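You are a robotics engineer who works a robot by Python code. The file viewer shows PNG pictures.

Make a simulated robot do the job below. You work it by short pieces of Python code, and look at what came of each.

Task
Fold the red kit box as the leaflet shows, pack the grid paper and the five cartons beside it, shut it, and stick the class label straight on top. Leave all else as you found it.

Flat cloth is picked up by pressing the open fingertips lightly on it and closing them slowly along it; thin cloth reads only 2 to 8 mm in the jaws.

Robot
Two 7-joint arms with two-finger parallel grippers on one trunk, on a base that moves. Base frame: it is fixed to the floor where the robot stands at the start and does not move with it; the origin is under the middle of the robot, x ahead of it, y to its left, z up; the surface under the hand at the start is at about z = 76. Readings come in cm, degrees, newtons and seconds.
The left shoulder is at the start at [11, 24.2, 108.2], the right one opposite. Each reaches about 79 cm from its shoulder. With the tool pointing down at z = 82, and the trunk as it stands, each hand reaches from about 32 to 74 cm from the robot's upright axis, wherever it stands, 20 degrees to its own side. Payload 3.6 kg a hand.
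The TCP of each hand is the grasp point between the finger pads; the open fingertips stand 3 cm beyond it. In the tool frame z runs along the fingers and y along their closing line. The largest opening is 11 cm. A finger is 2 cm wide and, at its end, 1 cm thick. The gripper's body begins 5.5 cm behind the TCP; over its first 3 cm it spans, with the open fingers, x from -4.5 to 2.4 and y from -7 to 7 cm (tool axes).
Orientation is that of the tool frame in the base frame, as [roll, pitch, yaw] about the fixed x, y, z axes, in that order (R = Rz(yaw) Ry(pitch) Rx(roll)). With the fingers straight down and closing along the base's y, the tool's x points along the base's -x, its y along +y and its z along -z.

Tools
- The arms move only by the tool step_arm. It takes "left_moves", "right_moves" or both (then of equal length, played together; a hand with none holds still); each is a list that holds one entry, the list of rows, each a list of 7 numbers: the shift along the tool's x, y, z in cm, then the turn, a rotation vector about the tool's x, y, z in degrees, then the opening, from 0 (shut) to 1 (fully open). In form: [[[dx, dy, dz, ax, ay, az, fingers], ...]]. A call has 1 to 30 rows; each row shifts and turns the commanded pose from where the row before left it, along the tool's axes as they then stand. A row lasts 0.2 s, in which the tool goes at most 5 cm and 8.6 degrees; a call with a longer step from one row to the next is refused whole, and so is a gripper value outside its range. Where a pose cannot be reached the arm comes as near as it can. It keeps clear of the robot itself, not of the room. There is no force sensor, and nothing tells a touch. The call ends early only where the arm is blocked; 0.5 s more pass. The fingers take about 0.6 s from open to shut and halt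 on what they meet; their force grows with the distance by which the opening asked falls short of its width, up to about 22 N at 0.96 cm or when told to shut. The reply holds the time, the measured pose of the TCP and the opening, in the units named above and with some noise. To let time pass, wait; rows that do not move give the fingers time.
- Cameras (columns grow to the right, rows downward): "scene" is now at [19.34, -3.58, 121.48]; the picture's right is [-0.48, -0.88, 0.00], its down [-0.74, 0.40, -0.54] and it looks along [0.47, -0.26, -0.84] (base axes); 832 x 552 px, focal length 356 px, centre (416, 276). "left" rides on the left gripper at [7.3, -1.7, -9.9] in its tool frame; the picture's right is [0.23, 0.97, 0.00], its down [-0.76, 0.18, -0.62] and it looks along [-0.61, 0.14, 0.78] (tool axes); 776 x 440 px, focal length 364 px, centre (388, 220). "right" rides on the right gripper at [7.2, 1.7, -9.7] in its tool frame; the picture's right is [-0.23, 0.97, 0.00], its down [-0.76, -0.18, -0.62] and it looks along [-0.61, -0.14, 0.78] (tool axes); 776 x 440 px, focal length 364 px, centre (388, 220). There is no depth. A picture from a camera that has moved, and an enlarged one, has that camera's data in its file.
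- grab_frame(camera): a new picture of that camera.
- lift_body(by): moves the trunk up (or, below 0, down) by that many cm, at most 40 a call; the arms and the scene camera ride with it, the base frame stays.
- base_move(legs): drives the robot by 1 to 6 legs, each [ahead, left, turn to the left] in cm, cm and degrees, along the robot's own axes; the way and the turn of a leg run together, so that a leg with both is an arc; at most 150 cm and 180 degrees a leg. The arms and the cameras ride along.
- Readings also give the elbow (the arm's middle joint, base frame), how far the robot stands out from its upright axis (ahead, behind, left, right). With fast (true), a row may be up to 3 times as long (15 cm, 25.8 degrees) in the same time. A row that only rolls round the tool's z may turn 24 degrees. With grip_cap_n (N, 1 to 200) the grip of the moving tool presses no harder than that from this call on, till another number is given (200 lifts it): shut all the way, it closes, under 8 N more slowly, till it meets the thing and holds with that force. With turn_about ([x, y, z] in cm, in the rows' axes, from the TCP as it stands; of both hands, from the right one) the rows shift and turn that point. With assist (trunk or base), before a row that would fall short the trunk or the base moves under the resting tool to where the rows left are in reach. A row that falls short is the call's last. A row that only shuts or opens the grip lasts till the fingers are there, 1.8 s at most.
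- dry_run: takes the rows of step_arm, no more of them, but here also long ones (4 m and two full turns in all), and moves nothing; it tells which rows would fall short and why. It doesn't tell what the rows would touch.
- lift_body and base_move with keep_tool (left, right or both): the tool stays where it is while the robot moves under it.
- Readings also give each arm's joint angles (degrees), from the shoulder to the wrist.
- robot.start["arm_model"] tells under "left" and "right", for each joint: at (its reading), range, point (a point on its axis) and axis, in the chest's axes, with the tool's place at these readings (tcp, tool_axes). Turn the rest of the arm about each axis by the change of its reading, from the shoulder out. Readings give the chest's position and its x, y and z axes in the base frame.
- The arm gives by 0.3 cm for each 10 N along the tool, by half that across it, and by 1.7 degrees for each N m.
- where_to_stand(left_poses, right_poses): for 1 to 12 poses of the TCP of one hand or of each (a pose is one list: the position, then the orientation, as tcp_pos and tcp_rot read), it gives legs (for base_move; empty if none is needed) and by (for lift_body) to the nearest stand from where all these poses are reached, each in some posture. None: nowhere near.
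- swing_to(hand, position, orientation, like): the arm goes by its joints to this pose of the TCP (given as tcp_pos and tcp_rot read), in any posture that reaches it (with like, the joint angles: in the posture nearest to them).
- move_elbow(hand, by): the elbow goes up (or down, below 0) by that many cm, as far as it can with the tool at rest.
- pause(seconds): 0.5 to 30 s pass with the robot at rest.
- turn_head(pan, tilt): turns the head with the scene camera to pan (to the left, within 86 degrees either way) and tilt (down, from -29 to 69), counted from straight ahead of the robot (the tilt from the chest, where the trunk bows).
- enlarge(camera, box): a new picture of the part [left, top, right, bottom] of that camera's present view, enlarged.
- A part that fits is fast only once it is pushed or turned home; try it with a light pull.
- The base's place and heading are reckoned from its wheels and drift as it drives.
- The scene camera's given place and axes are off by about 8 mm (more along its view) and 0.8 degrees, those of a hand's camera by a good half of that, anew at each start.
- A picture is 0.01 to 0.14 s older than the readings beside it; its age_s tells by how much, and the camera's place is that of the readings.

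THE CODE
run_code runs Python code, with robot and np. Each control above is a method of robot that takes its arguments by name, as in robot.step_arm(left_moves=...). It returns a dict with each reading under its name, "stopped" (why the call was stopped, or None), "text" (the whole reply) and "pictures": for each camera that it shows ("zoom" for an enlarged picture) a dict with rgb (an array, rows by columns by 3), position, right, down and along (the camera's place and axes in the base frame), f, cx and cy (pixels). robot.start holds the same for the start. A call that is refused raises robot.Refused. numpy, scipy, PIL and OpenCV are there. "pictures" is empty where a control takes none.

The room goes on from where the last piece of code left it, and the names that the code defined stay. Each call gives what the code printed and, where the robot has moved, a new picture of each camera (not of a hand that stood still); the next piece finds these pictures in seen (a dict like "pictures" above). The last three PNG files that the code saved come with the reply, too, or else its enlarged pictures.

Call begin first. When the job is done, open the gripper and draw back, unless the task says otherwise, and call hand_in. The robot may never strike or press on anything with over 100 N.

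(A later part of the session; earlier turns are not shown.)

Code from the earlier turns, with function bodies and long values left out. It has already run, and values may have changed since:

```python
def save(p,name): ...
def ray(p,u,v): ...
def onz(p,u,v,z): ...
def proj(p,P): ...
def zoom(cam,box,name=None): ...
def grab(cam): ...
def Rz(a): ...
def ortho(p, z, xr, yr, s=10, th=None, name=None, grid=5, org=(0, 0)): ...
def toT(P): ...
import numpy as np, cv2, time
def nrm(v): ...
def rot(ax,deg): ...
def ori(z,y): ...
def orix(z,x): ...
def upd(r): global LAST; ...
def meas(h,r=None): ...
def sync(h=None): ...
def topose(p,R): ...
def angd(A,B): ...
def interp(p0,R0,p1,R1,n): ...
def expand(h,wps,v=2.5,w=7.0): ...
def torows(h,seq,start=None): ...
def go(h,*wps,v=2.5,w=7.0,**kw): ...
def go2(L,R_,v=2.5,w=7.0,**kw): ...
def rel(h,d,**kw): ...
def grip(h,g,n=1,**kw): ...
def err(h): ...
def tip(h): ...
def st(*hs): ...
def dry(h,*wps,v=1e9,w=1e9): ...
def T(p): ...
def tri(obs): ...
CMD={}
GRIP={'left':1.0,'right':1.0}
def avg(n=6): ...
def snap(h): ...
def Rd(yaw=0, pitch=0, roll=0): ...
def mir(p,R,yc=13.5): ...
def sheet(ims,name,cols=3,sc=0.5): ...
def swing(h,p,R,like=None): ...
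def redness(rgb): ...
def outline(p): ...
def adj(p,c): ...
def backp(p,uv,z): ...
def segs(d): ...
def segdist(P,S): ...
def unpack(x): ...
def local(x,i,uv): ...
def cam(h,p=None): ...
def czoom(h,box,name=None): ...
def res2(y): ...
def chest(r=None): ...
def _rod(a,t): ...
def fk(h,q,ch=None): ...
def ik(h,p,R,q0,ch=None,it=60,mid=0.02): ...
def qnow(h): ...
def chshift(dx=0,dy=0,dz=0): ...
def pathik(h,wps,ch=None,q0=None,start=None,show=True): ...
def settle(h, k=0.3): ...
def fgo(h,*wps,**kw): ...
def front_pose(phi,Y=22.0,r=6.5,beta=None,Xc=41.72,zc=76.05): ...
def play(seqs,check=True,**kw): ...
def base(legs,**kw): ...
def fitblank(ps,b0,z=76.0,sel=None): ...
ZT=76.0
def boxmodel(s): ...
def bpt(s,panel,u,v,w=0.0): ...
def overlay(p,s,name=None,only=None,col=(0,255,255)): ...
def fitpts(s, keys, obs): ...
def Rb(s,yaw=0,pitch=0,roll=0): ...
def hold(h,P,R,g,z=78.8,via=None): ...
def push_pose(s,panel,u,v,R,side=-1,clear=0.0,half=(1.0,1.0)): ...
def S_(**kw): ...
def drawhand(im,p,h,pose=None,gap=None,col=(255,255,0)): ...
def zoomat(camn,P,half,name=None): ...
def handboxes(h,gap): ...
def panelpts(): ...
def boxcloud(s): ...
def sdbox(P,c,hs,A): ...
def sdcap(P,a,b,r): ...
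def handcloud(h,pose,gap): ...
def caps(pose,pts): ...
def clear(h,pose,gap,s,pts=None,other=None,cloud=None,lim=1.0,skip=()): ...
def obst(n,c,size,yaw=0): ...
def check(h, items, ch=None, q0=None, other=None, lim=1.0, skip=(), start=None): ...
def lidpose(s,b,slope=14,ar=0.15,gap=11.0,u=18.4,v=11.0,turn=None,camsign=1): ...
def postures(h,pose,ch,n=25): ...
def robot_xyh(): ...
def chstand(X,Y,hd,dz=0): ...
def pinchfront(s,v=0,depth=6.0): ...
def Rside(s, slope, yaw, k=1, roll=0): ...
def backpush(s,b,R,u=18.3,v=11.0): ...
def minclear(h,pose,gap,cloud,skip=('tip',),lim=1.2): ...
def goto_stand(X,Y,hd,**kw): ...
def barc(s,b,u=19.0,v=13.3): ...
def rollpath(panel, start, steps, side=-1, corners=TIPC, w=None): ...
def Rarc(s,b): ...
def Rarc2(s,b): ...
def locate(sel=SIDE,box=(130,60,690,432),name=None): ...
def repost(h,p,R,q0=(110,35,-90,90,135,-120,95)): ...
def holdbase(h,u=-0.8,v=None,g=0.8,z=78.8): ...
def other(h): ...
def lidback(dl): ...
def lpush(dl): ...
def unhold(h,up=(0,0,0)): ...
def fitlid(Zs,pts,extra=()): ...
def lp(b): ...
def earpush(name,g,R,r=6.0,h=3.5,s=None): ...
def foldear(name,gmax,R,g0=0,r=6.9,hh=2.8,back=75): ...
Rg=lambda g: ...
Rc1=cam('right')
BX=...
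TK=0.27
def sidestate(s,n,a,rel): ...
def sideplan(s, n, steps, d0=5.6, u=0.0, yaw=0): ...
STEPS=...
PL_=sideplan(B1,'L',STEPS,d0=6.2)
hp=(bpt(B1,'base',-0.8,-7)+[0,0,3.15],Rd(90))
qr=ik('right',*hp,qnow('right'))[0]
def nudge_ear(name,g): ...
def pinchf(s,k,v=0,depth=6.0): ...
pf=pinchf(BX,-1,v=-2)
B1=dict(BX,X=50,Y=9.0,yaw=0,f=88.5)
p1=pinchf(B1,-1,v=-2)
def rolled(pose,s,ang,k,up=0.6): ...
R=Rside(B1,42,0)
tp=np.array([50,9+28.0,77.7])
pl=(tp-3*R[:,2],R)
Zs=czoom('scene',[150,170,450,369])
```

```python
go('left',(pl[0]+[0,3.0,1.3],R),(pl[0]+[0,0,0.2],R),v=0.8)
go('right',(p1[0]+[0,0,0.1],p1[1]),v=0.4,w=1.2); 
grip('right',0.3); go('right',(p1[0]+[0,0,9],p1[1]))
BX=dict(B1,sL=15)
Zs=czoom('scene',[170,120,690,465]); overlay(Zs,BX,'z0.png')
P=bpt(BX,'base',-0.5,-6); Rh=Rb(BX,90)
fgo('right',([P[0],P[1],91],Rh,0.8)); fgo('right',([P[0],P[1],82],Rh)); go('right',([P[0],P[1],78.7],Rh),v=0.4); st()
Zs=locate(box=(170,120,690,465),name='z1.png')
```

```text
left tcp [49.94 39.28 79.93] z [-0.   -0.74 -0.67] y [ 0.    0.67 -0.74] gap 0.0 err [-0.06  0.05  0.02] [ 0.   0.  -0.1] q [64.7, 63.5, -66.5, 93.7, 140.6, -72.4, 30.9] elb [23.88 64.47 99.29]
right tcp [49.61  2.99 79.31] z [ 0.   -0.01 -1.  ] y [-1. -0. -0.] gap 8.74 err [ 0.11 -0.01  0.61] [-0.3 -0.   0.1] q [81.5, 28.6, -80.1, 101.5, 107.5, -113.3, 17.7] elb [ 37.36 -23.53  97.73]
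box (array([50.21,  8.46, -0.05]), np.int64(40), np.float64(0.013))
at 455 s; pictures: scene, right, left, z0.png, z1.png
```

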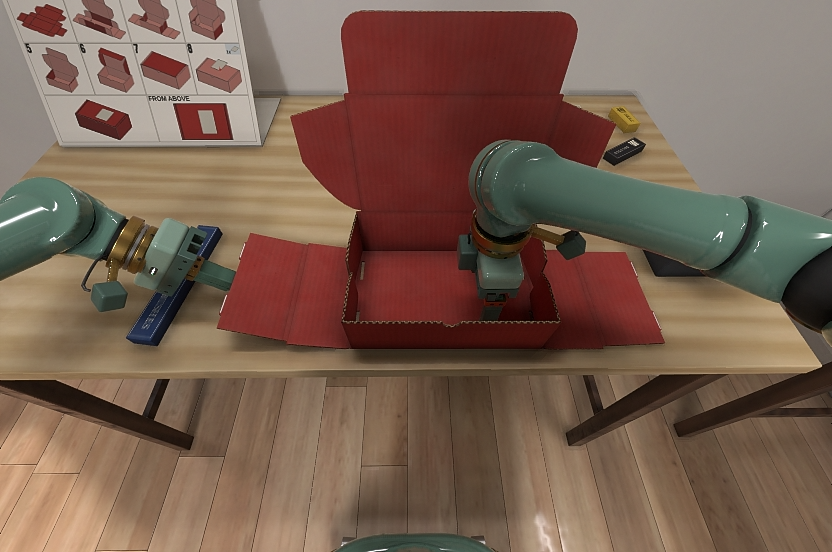

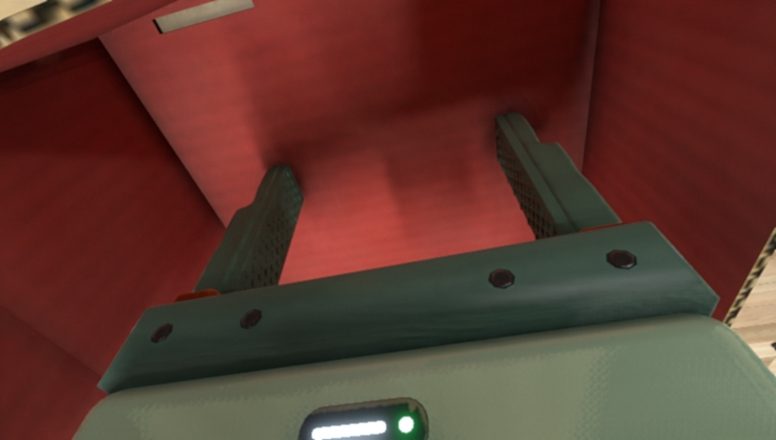

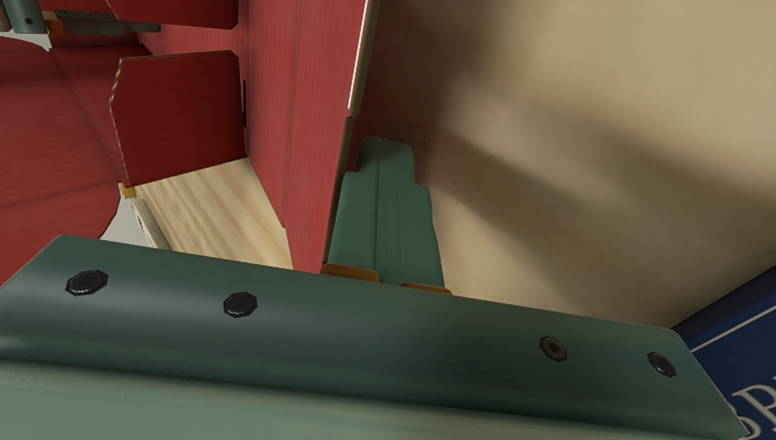

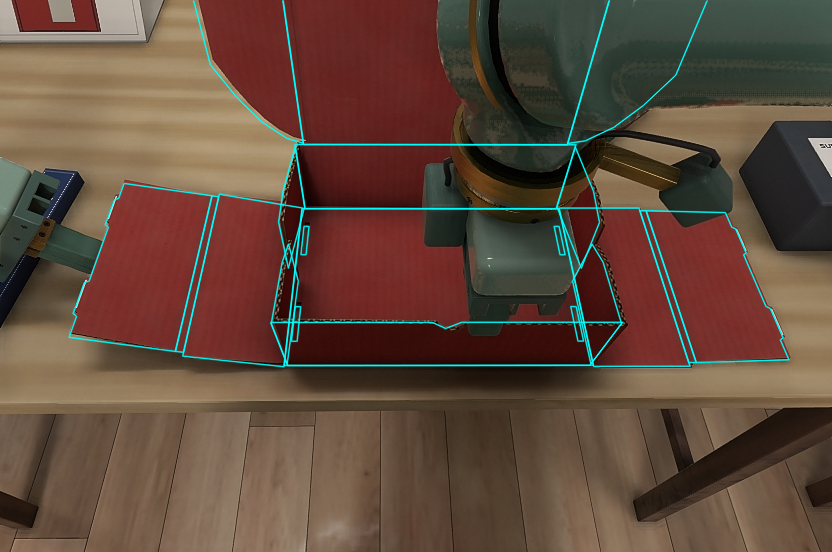

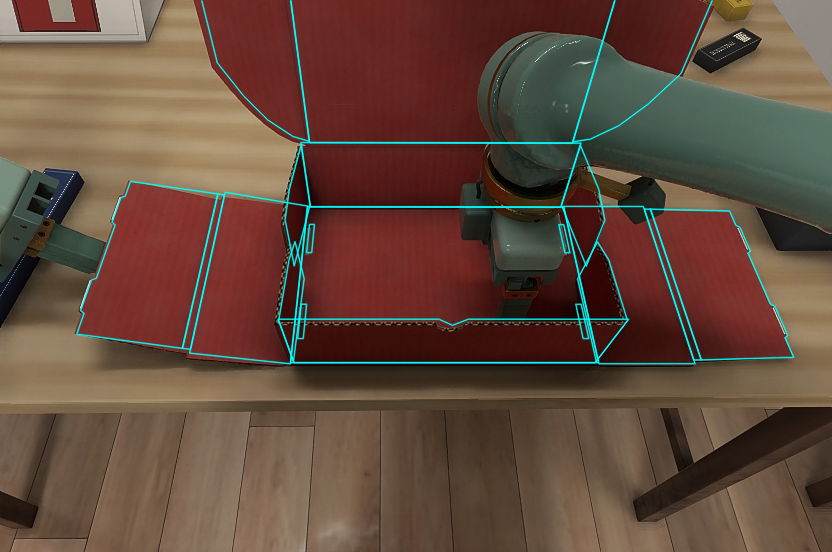

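```python
Za=czoom('scene',[270,220,480,359],'z0.png'); Zb=czoom('scene',[480,230,690,369],'z1.png'); Zl=czoom('left',[80,0,400,181],'z2.png')
```

```text
at 455 s; pictures: z0.png, z1.png, z2.png
```

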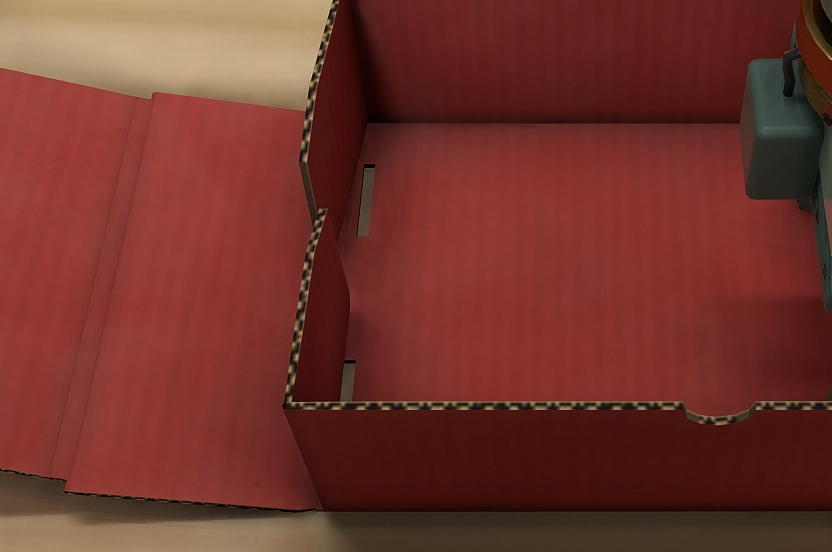

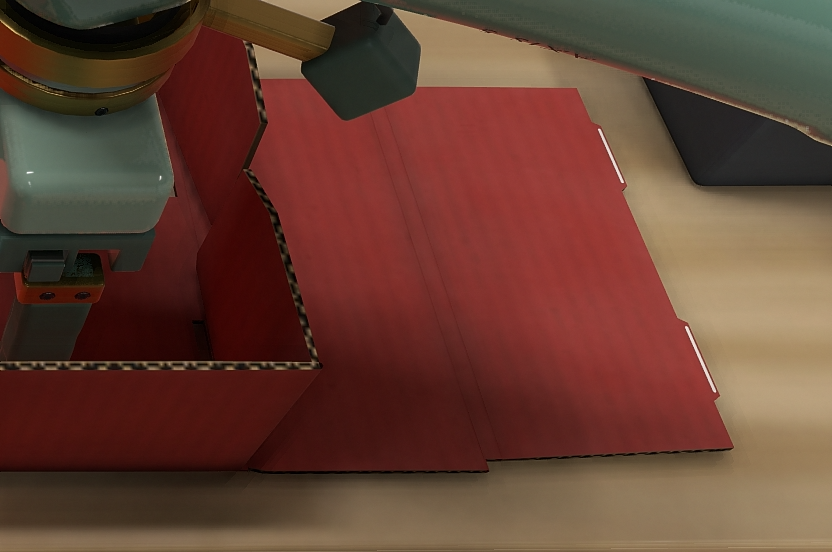

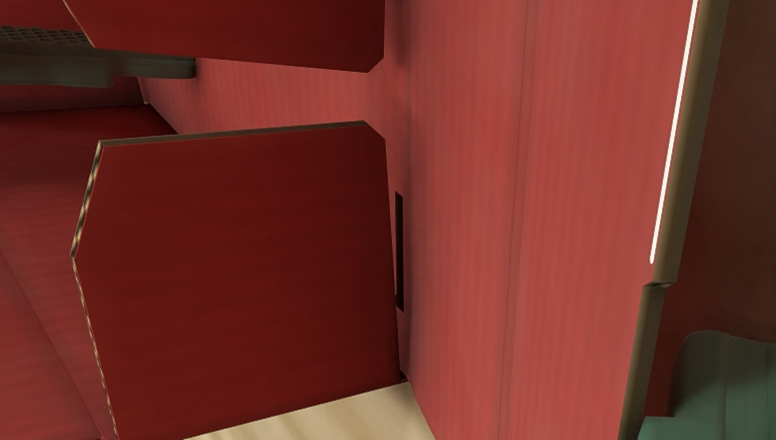

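```python
obs=[(Za,'base',6.4,12.7,(369,166)),(Za,'base',2.9,12.7,(363,237)),(Za,'base',-2.9,12.7,(349,362)),(Za,'f',-17.03,13.05,(288,405)),(Za,'f',-17.03,1.1,(684,405)),(Za,'f',-17.03,-1.1,(755,405)),(Za,'sL',-8.8,21.7,(65,491)),(Za,'sL',8.8,21.7,(153,93)),(Za,'feL',-15.2,21.3,(322,210)),(Za,'beL',15.2,21.3,(303,162)),
(Zb,'iR',8.2,-30.53,(577,89)),(Zb,'iR',-8.2,-30.53,(733,449)),(Zb,'sR',-8.8,-21.7,(489,471)),(Zb,'f',-17.03,-13.05,(316,366)),(Zb,'feR',-15.2,-21.3,(246,171)),(Zb,'beR',15.2,-21.3,(263,122)),
(Zl,'beL',15.2,21.3,(101,143)),(Zl,'beL',16.4,18.7,(73,256)),(Zl,'base',2.9,12.7,(398,194)),(Zl,'base',6.4,12.7,(398,310))]
BX=fitpts(dict(BX,X=50,Y=9,yaw=0),['X','Y','yaw','f','b','sL','feL','beL','feR','beR'],obs)
PL_=sideplan(BX,'L',STEPS,d0=6.2)
def runside(h,pl,**kw):
    go(h,*[(e['pose'][0],e['pose'][1],e['gap']/11) for e in pl],**kw)
print(PL_[0]['pose'][0],CMD['left'][0])
go('left',PL_[0]['pose'],v=0.7)
runside('left',PL_[1:9],v=1.0); st('left')
Zs=czoom('scene',[170,120,690,465]); overlay(Zs,PL_[8]['s'],'z0.png');
```

```text
{'X': 49.96, 'Y': 8.69, 'yaw': 0.11, 'f': 87.96, 'b': 85.35, 'sL': 12.44, 'feL': 90.54, 'beL': 85.15, 'feR': 91.05, 'beR': 85.13} res [ 0.7 -0.6 -0.4 -1.2  0.7  2.2 -3.6  0.6  0.3 -0.4  2.7 -0.5  0.8  0.8  0.6 -0.8  0.  -0.6  0.   1.1 -3.2  1.5  0.1  4.8 -0.4 -0.5  7.8 -2.  -0.  -2.2  0.
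  0.6  0.4 -2.3 -0.9  3.5  5.1  2.4  5.9 -0.1]
[49.9  38.78 83.27] [50.   39.23 79.91]
left tcp [49.97 30.65 90.62] z [ 0.   -0.81 -0.59] y [-0.    0.59 -0.81] gap 1.4 err [0.05 0.03 0.03] [ 0.3  -0.1   0.09] q [74.2, 60.1, -63.9, 106.4, 138.6, -69.7, 50.7] elb [ 26.75  63.2  100.8 ]
at 461 s; pictures: scene, left, z0.png
```

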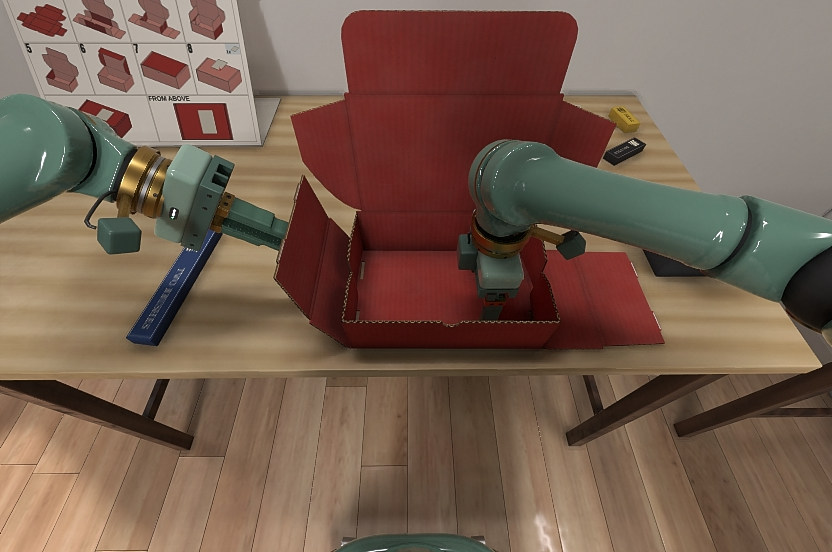

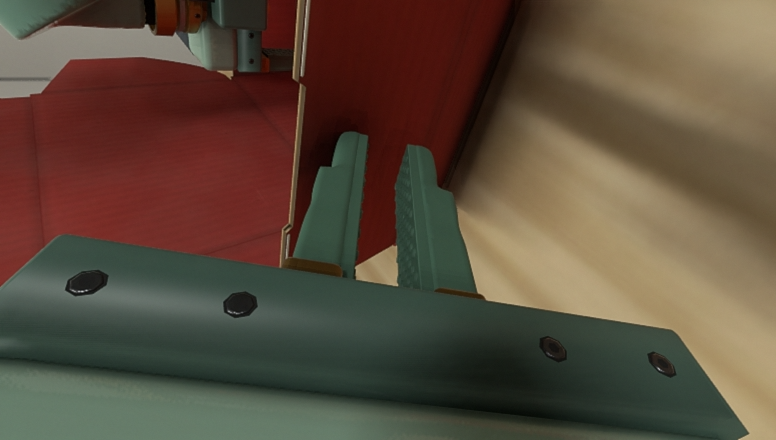

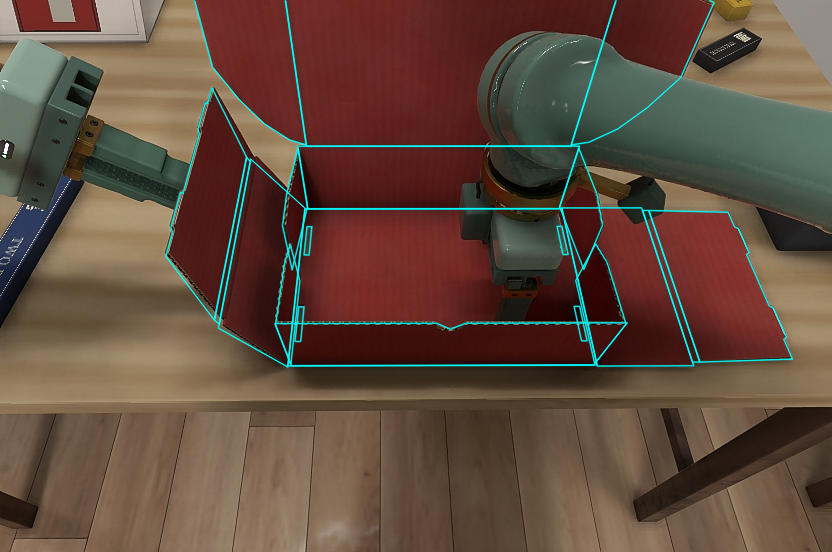

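```python
def runside(h,pl,v=1.0,w=4.0):
    # openings change by 0 or by at least 0.33 cm a row
    seq=[]; p,R=CMD[h]; g=GRIP[h]*11; gl=g
    for e in pl:
        p1,R1=e['pose']; n=max(1,int(np.ceil(np.linalg.norm(p1-p)/v)),int(np.ceil(angd(R,R1)/w)))
        for i,(a,b) in enumerate(interp(p,R,p1,R1,n)):
            gw=g+(e['gap']-g)*(i+1)/n
            if abs(gw-gl)>=0.33: gl=gw
            seq.append((a,b,gl/11))
        p,R,g=p1,R1,e['gap']
    return play({h:seq})
runside('left',PL_[9:17]); st()
Zs=czoom('scene',[230,130,560,349]); overlay(Zs,PL_[16]['s'],'z0.png'); print(PL_[16]['rel'])
```

```text
left tcp [49.73 23.15 88.19] z [ 0.   -0.74 -0.67] y [ 0.    0.67 -0.74] gap 8.02 err [-0.2   0.07  0.12] [-0.03 -0.1  -0.11] q [79.1, 49.6, -72.2, 108.3, 122.4, -64.3, 64.0] elb [ 31.28  59.67 100.07]
right tcp [49.64  3.01 79.31] z [ 0. -0. -1.] y [-1. -0.  0.] gap 8.74 err [0.14 0.01 0.61] [-0.2 -0.   0.1] q [81.4, 28.5, -80.1, 101.3, 107.4, -113.2, 17.7] elb [ 37.38 -23.23  97.86]
44
at 464 s; pictures: scene, left, z0.png
```

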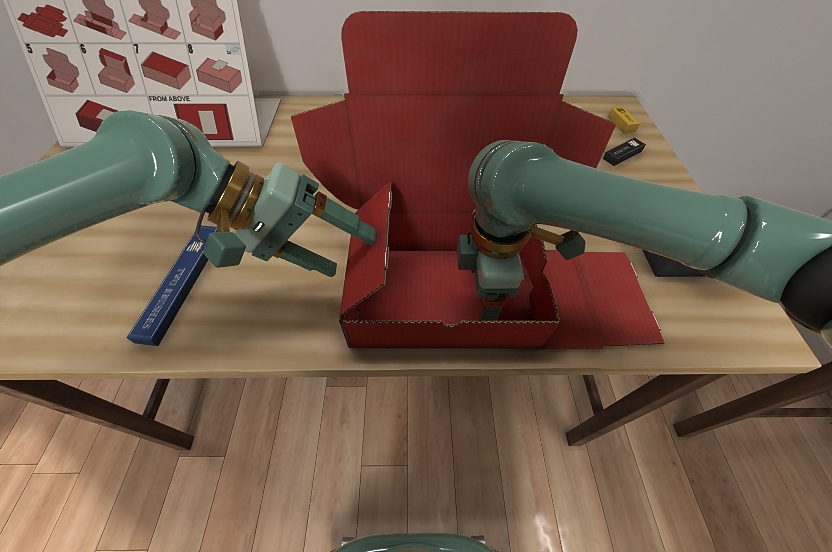

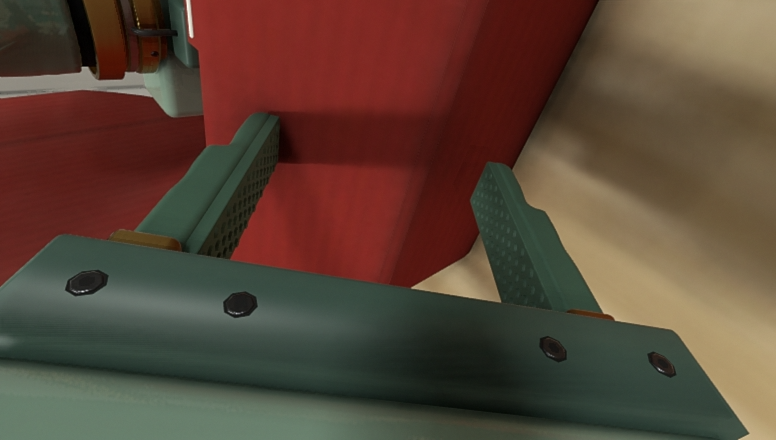

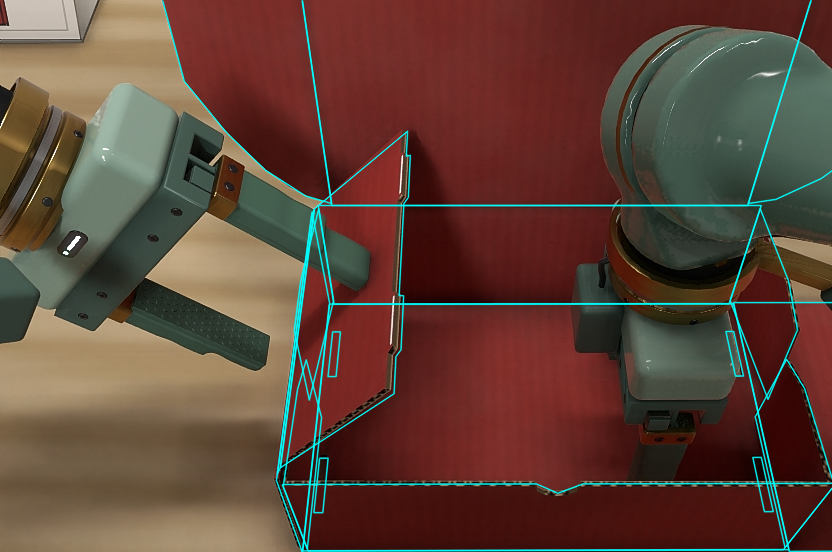

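```python
runside('left',PL_[17:23],v=0.6,w=3); 
Zs=czoom('scene',[260,170,530,349]); overlay(Zs,PL_[22]['s'],'z0.png'); print(PL_[22]['rel']); st('left')
runside('left',PL_[23:29],v=0.6,w=3); 
Zs=czoom('scene',[260,170,530,349]); overlay(Zs,PL_[28]['s'],'z1.png'); print(PL_[28]['rel'],PL_[28]['gap']); st()
```

```text
92
left tcp [50.04 20.65 86.07] z [ 0.   -0.46 -0.89] y [-0.    0.89 -0.46] gap 6.7 err [0.11 0.08 0.05] [-0.1  -0.1  -0.01] q [91.1, 38.7, -83.8, 106.8, 112.6, -77.8, 87.2] elb [ 36.4   55.05 103.03]
140 4.350522409836631
left tcp [49.94 20.47 83.41] z [ 0.   -0.18 -0.98] y [-0.    0.98 -0.18] gap 4.33 err [ 0.   -0.08  0.13] [-0.1  -0.2   0.09] q [97.2, 29.9, -93.3, 102.8, 111.8, -89.4, 99.4] elb [ 38.77  50.56 104.93]
right tcp [49.65  3.   79.31] z [ 0. -0. -1.] y [-1. -0. -0.] gap 8.75 err [0.15 0.   0.61] [-0.1 -0.   0.1] q [81.4, 28.5, -80.1, 101.3, 107.3, -113.2, 17.6] elb [ 37.38 -23.23  97.86]
at 468 s; pictures: scene, left, z0.png, z1.png
```

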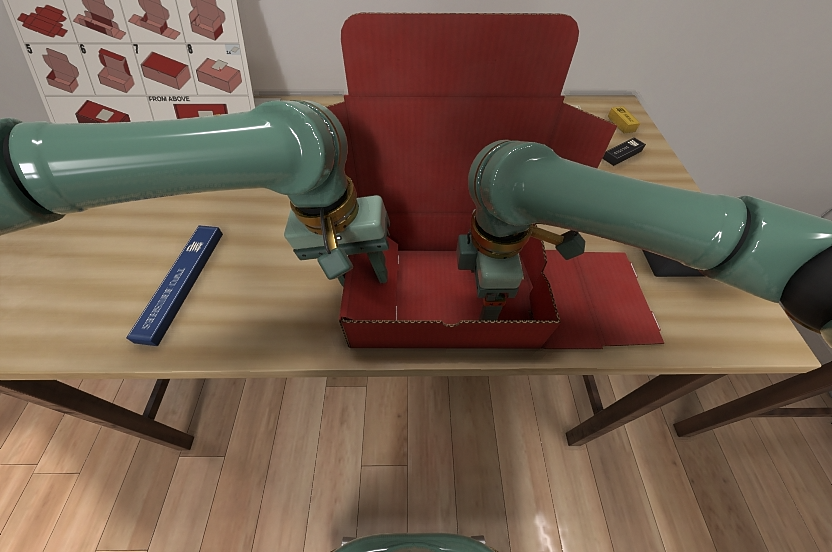

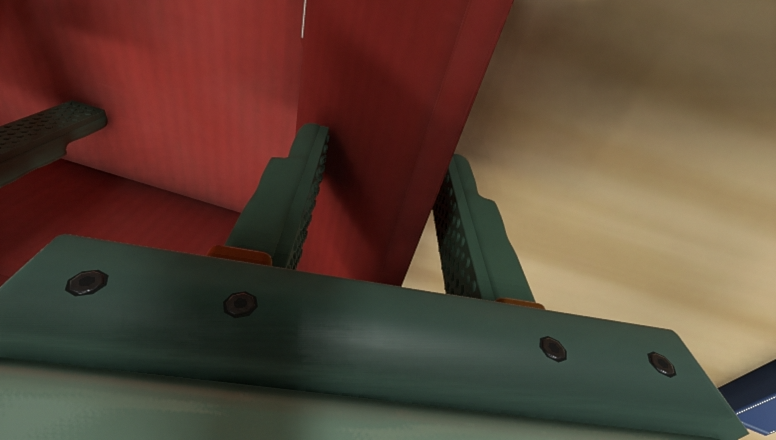

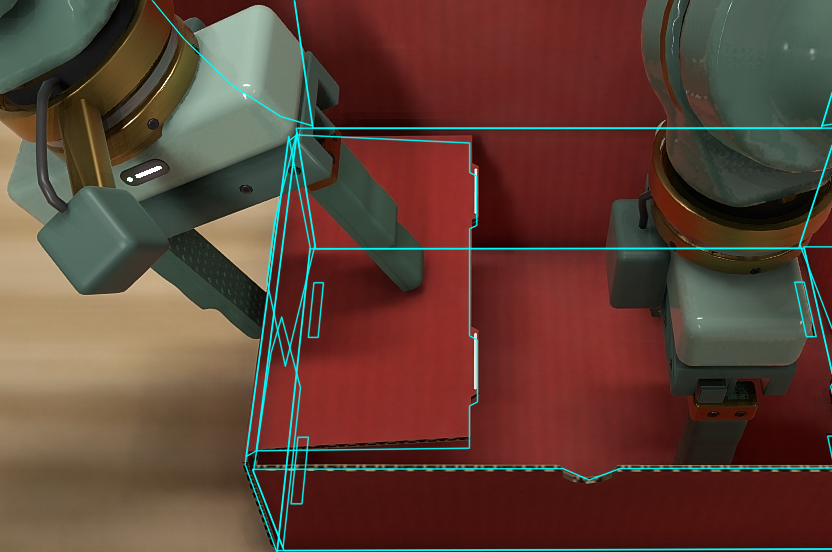

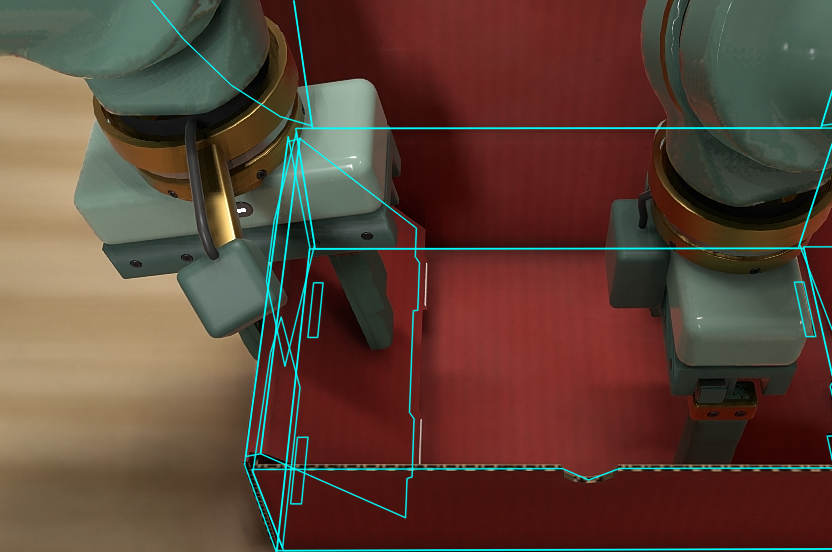

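```python
runside('left',PL_[29:],v=0.4,w=2.5); st('left')
Zs=czoom('scene',[290,210,470,329],'z0.png')
grip('left',0.0); st()
Zs=czoom('scene',[290,210,470,329],'z1.png'); Zr=czoom('left',[100,0,560,260],'z2.png')
```

```text
left tcp [50.05 21.26 82.87] z [ 0.01 -0.03 -1.  ] y [ 0.01  1.   -0.03] gap 2.2 err [ 0.11 -0.46  0.73] [-1.5  -0.4  -0.42] q [100.3, 25.9, -97.9, 100.6, 113.8, -95.5, 103.8] elb [ 40.01  48.52 106.09]
left tcp [50.05 21.26 82.87] z [ 0.01 -0.03 -1.  ] y [ 0.01  1.   -0.03] gap 2.2 err [ 0.11 -0.46  0.73] [-1.5  -0.4  -0.42] q [100.4, 25.9, -97.9, 100.6, 113.8, -95.5, 103.8] elb [ 40.01  48.52 106.09]
right tcp [49.58  3.02 79.31] z [-0.  0. -1.] y [-1. -0.  0.] gap 8.73 err [0.08 0.02 0.61] [0.1 0.  0.1] q [81.3, 28.5, -80.1, 101.3, 107.3, -113.0, 17.5] elb [ 37.24 -23.45  97.81]
at 470 s; pictures: scene, left, z0.png, z1.png, z2.png
```

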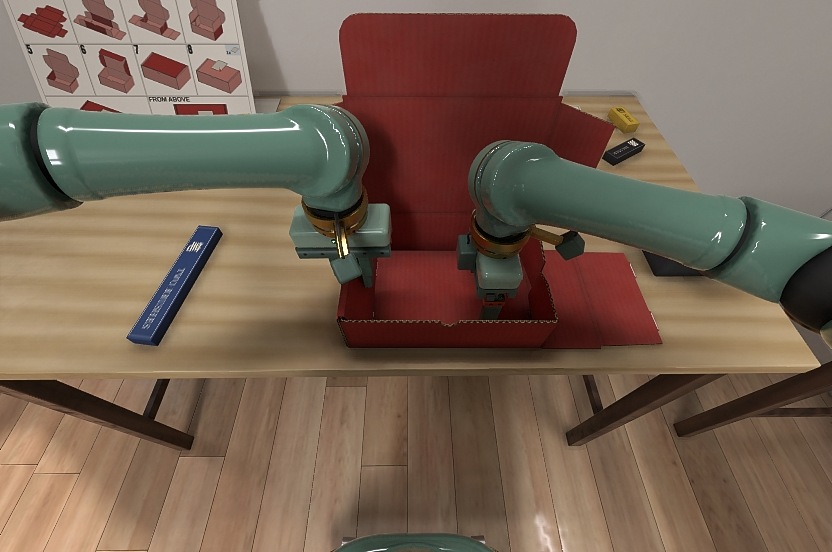

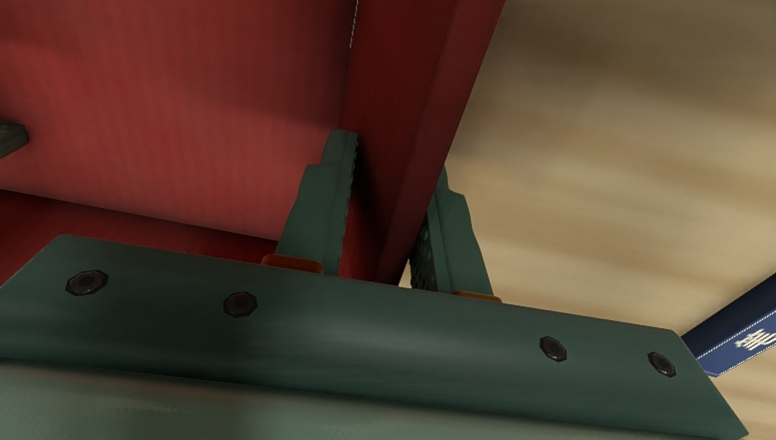

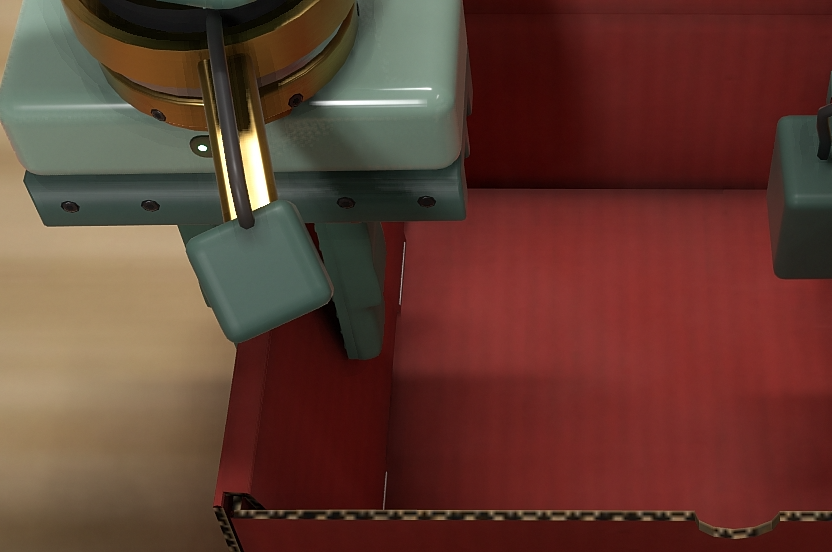

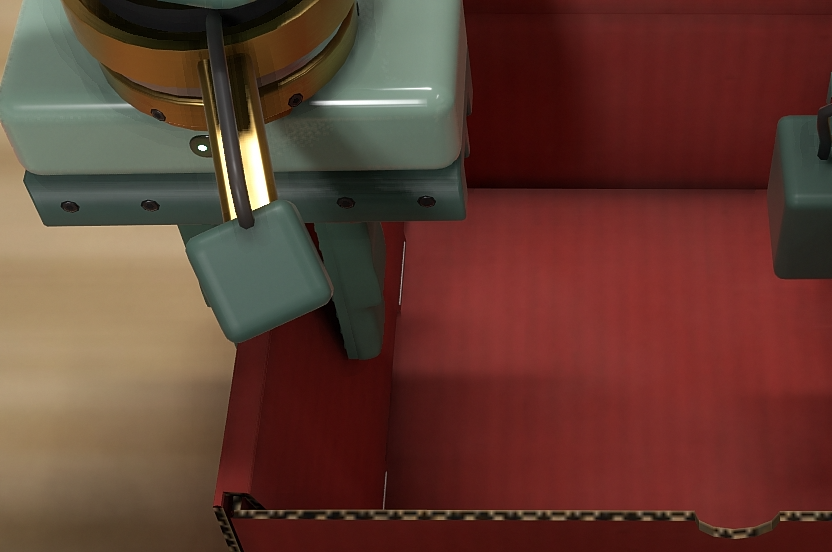

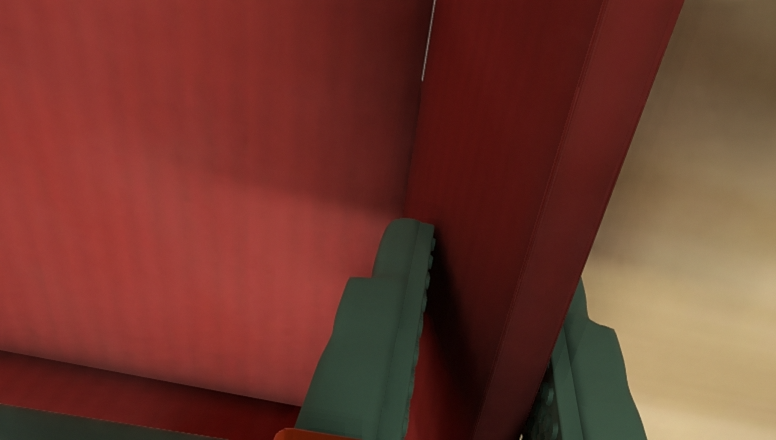

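```python
p0,R0=CMD['left']
for dz in (0.35,0.7,0.95):
    go('left',(p0+[0,-0.1,dz],R0)); print(dz,meas('left')[0],LAST['left_finger_gap'],*err('left'))
    if LAST['left_finger_gap']<1.2: break
Zs=czoom('scene',[290,210,470,329],'z1.png'); Zr=czoom('left',[100,0,560,260],'z2.png')
```

```text
0.35 [49.9  21.38 82.68] 2.2 [-0.04 -0.23  0.19] [-1.3  -0.2  -0.31]
0.7 [49.88 21.41 82.68] 2.2 [-0.06 -0.21 -0.16] [-1.2  -0.2  -0.21]
0.95 [49.92 21.52 82.96] 2.19 [-0.02 -0.09 -0.13] [-0.7  -0.2  -0.31]
at 472 s; pictures: scene, z1.png, z2.png
```

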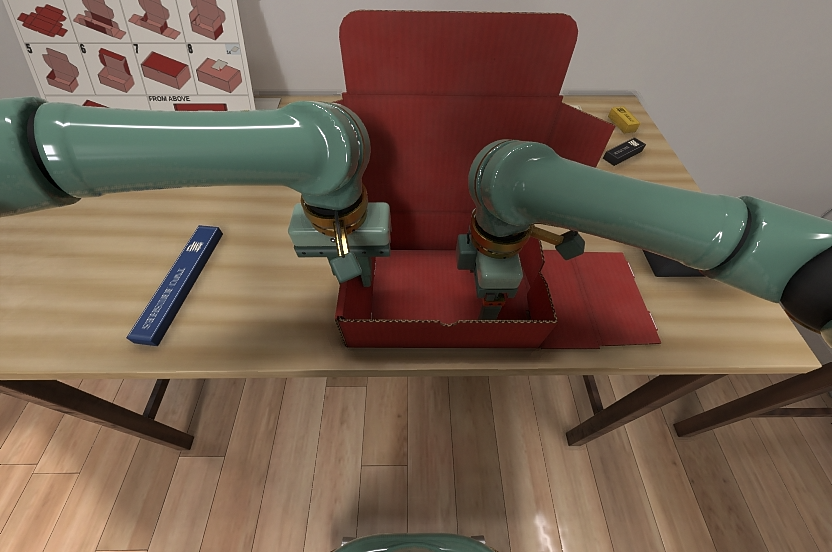

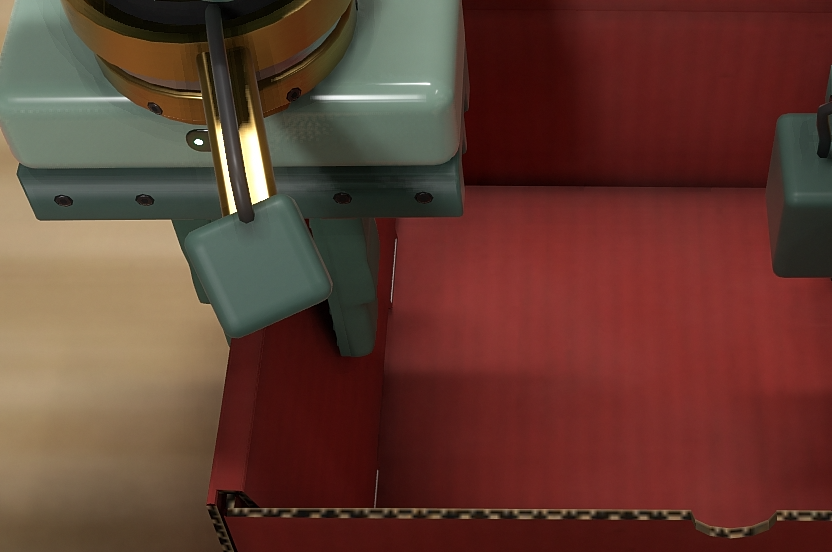

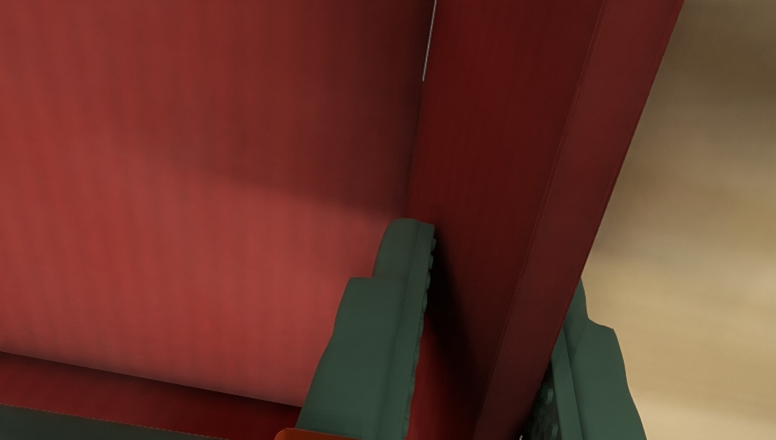

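```python
go('left',(p0+[0,0.0,0.65],R0)); print(meas('left')[0],LAST['left_finger_gap'],*err('left'))
p1,R1=CMD['left']; piv=p1+3*R1[:,2]+[0,1.1,0]
for a in (-2.5,-5,-7):
    Q=rot([1,0,0],a); go('left',(piv+Q@(p1-piv)+[0,0.02*-a,0],Q@R1),w=1.5); print(a,meas('left')[0],LAST['left_finger_gap'],*err('left'))
    if LAST['left_finger_gap']<1.2: break
Zs=czoom('scene',[290,210,470,329],'z1.png'); Zr=czoom('left',[100,0,560,260],'z2.png')
```

```text
[49.88 21.57 82.74] 2.19 [-0.05 -0.14 -0.05] [-0.9  -0.2  -0.41]
-2.5 [49.95 21.77 82.85] 1.86 [ 0.01 -0.13  0.01] [-0.3  -0.21 -0.11]
-5 [49.92 22.11 82.86] 1.63 [-0.02  0.03 -0.02] [-0.1  -0.11 -0.11]
-7 [49.97 22.27 82.91] 1.42 [0.03 0.04 0.01] [ 0.5  -0.31 -0.31]
at 475 s; pictures: scene, left, z1.png, z2.png
```

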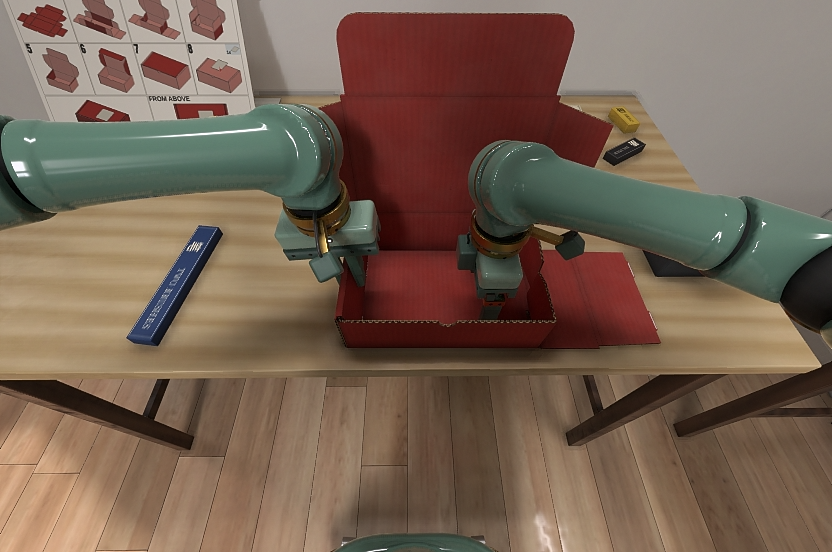

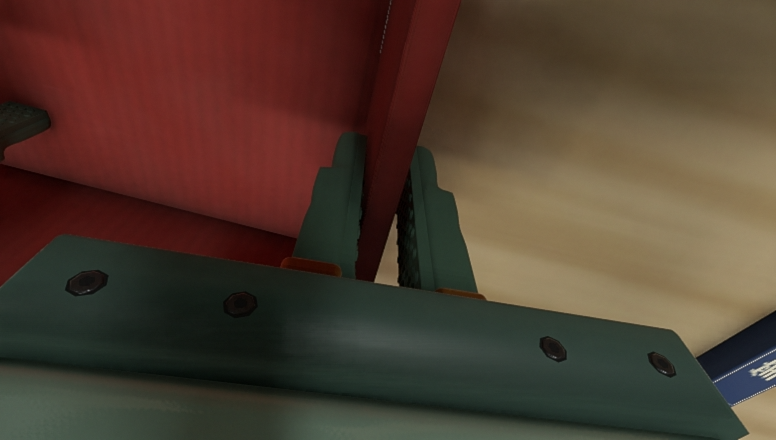

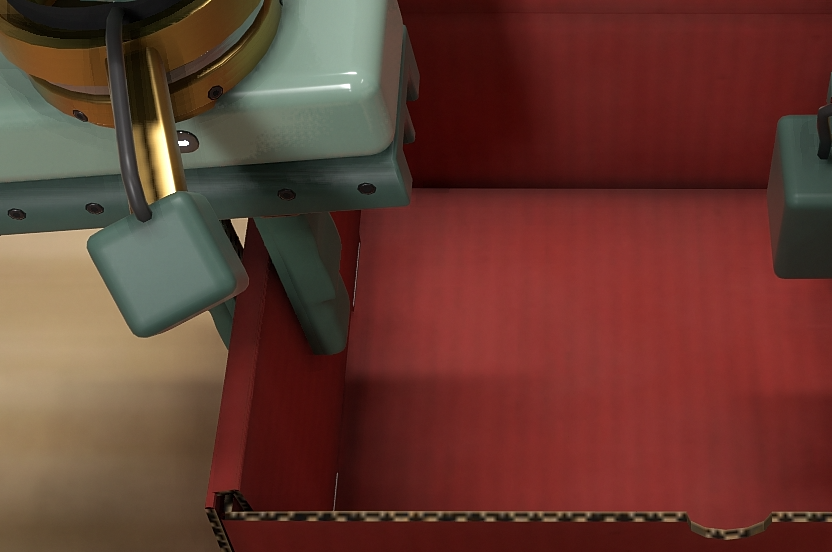

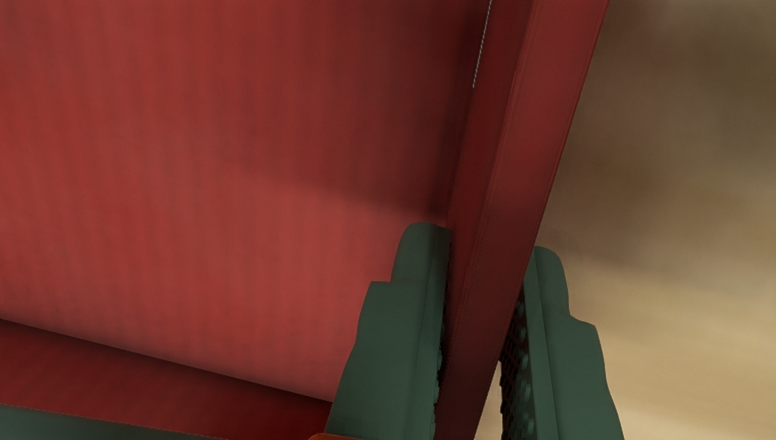

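```python
def wallpose(s,k,sl,gap,ztip,u=0.0,vout=13.5):
    R=Rside(s,sl,0,k); up=-k*R[:,1]
    if sl>=90: A=bpt(s,'base',u,k*vout); A[2]=ZT+8.6; O=A+R[:,2]*((ZT+ztip-A[2])/R[2,2])
    else: O=bpt(s,'base',u,k*vout); O[2]=ZT+ztip
    return O+up*gap/2-3*R[:,2],R,gap/11
BX.update(Y=9.08)
go('left',wallpose(BX,1,86,2.2,3.8),wallpose(BX,1,90,2.8,3.3),wallpose(BX,1,94,3.3,2.4),wallpose(BX,1,97,3.7,1.5),v=0.5,w=2); st('left')
Zs=czoom('scene',[290,210,470,329],'z0.png')
def squeeze(h,k,steps,ztip=1.5,u=0.0):
    for sl,g in steps:
        gm=LAST[h+'_finger_gap']
        p,R,_=wallpose(BX,k,sl,max(g,gm-0.6),ztip,u); go(h,(p,R,max(0,g)/11),v=0.3,w=1.2)
        print(sl,g,'gap',LAST[h+'_finger_gap'],*err(h))
squeeze('left',1,[(97,3.2),(97,2.7),(96,2.2),(94.5,1.7),(93,1.2)])
Zs=czoom('scene',[290,210,470,329],'z1.png'); Zr=czoom('left',[100,0,560,260],'z2.png')
```

```text
left tcp [50.07 21.33 80.41] z [ 0.    0.12 -0.99] y [-0.    0.99  0.12] gap 3.71 err [0.14 0.08 0.16] [-0.2  -0.2   0.09] q [100.8, 20.0, -103.1, 96.0, 114.1, -99.5, 108.0] elb [ 40.79  45.56 106.32]
97 3.2 gap 3.23 [ 0.3   0.02 -0.11] [ 0.3  -0.2   0.09]
97 2.7 gap 2.64 [ 0.18 -0.12  0.02] [-0.4  -0.3  -0.11]
96 2.2 gap 2.42 [ 0.01 -0.23 -0.15] [-0.6  -0.2  -0.11]
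94.5 1.7 gap 1.89 [ 0.1  -0.04 -0.2 ] [-0.4  -0.2   0.09]
93 1.2 gap 1.36 [ 0.04 -0.1  -0.05] [-0.2  -0.3  -0.11]
at 480 s; pictures: scene, left, z0.png, z1.png, z2.png
```

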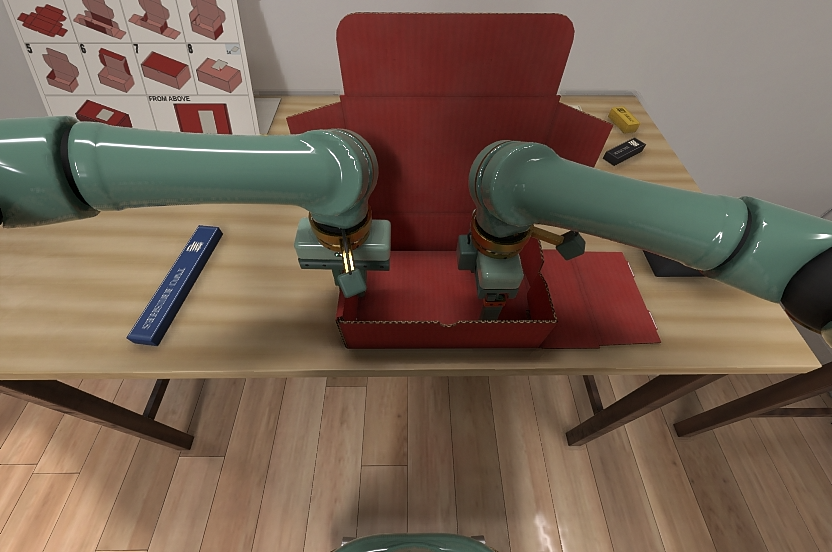

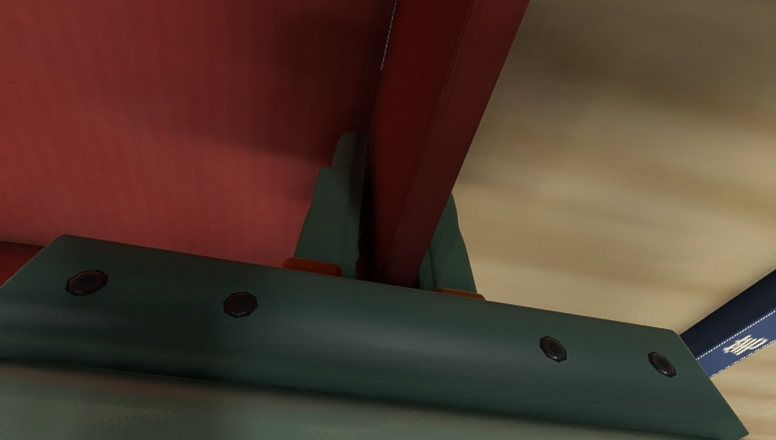

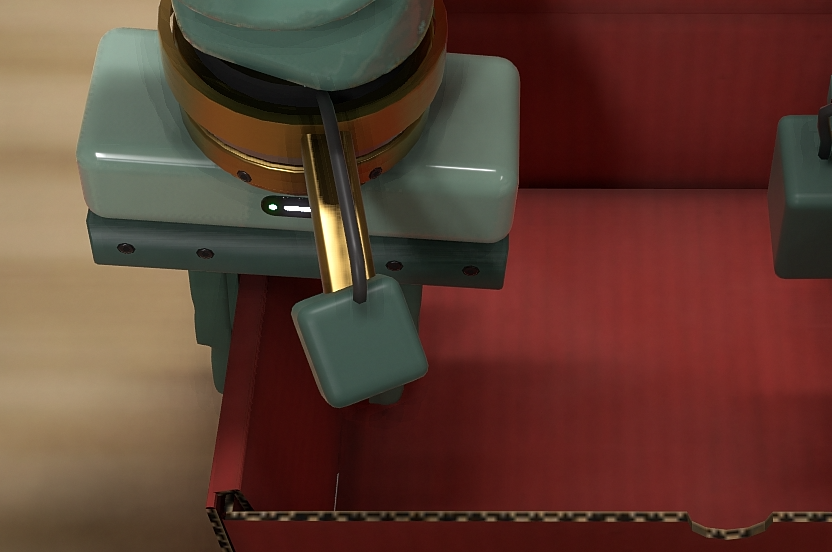

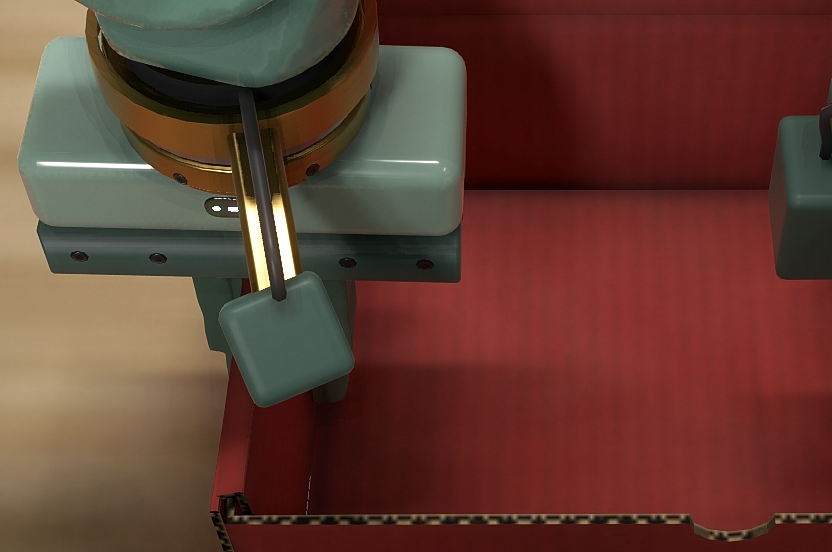

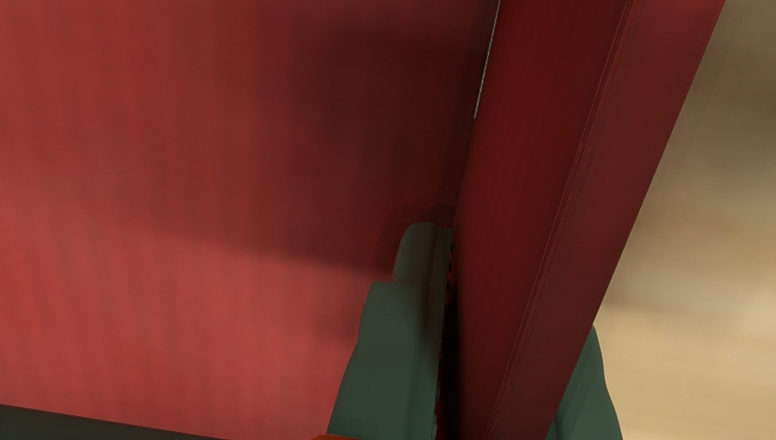

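```python
squeeze('left',1,[(91.5,0.6),(90,0.0)])
go('left',wallpose(BX,1,90,LAST['left_finger_gap'],1.5)[:2]); print(LAST['left_finger_gap'],*err('left'))
Zr=czoom('left',[250,0,520,153],'z0.png')
grip('left',0.25,n=2)
Zr=czoom('left',[250,0,520,153],'z1.png')
go('left',(CMD['left'][0]+[0,0,9],None),v=1.5)
go('left',(CMD['left'][0]+[0,5,3],None),v=1.5)
Zs=czoom('scene',[300,220,470,333],'z2.png')
```

```text
91.5 0.6 gap 0.95 [-0.02 -0.16 -0.02] [-0.8  -0.3  -0.01]
90 0.0 gap 0.89 [-0.06 -0.26 -0.07] [ 0.2  -0.3   0.09]
0.89 [-0.03 -0.01 -0.05] [ 0.3  -0.3   0.09]
at 486 s; pictures: scene, left, z0.png, z1.png, z2.png
```

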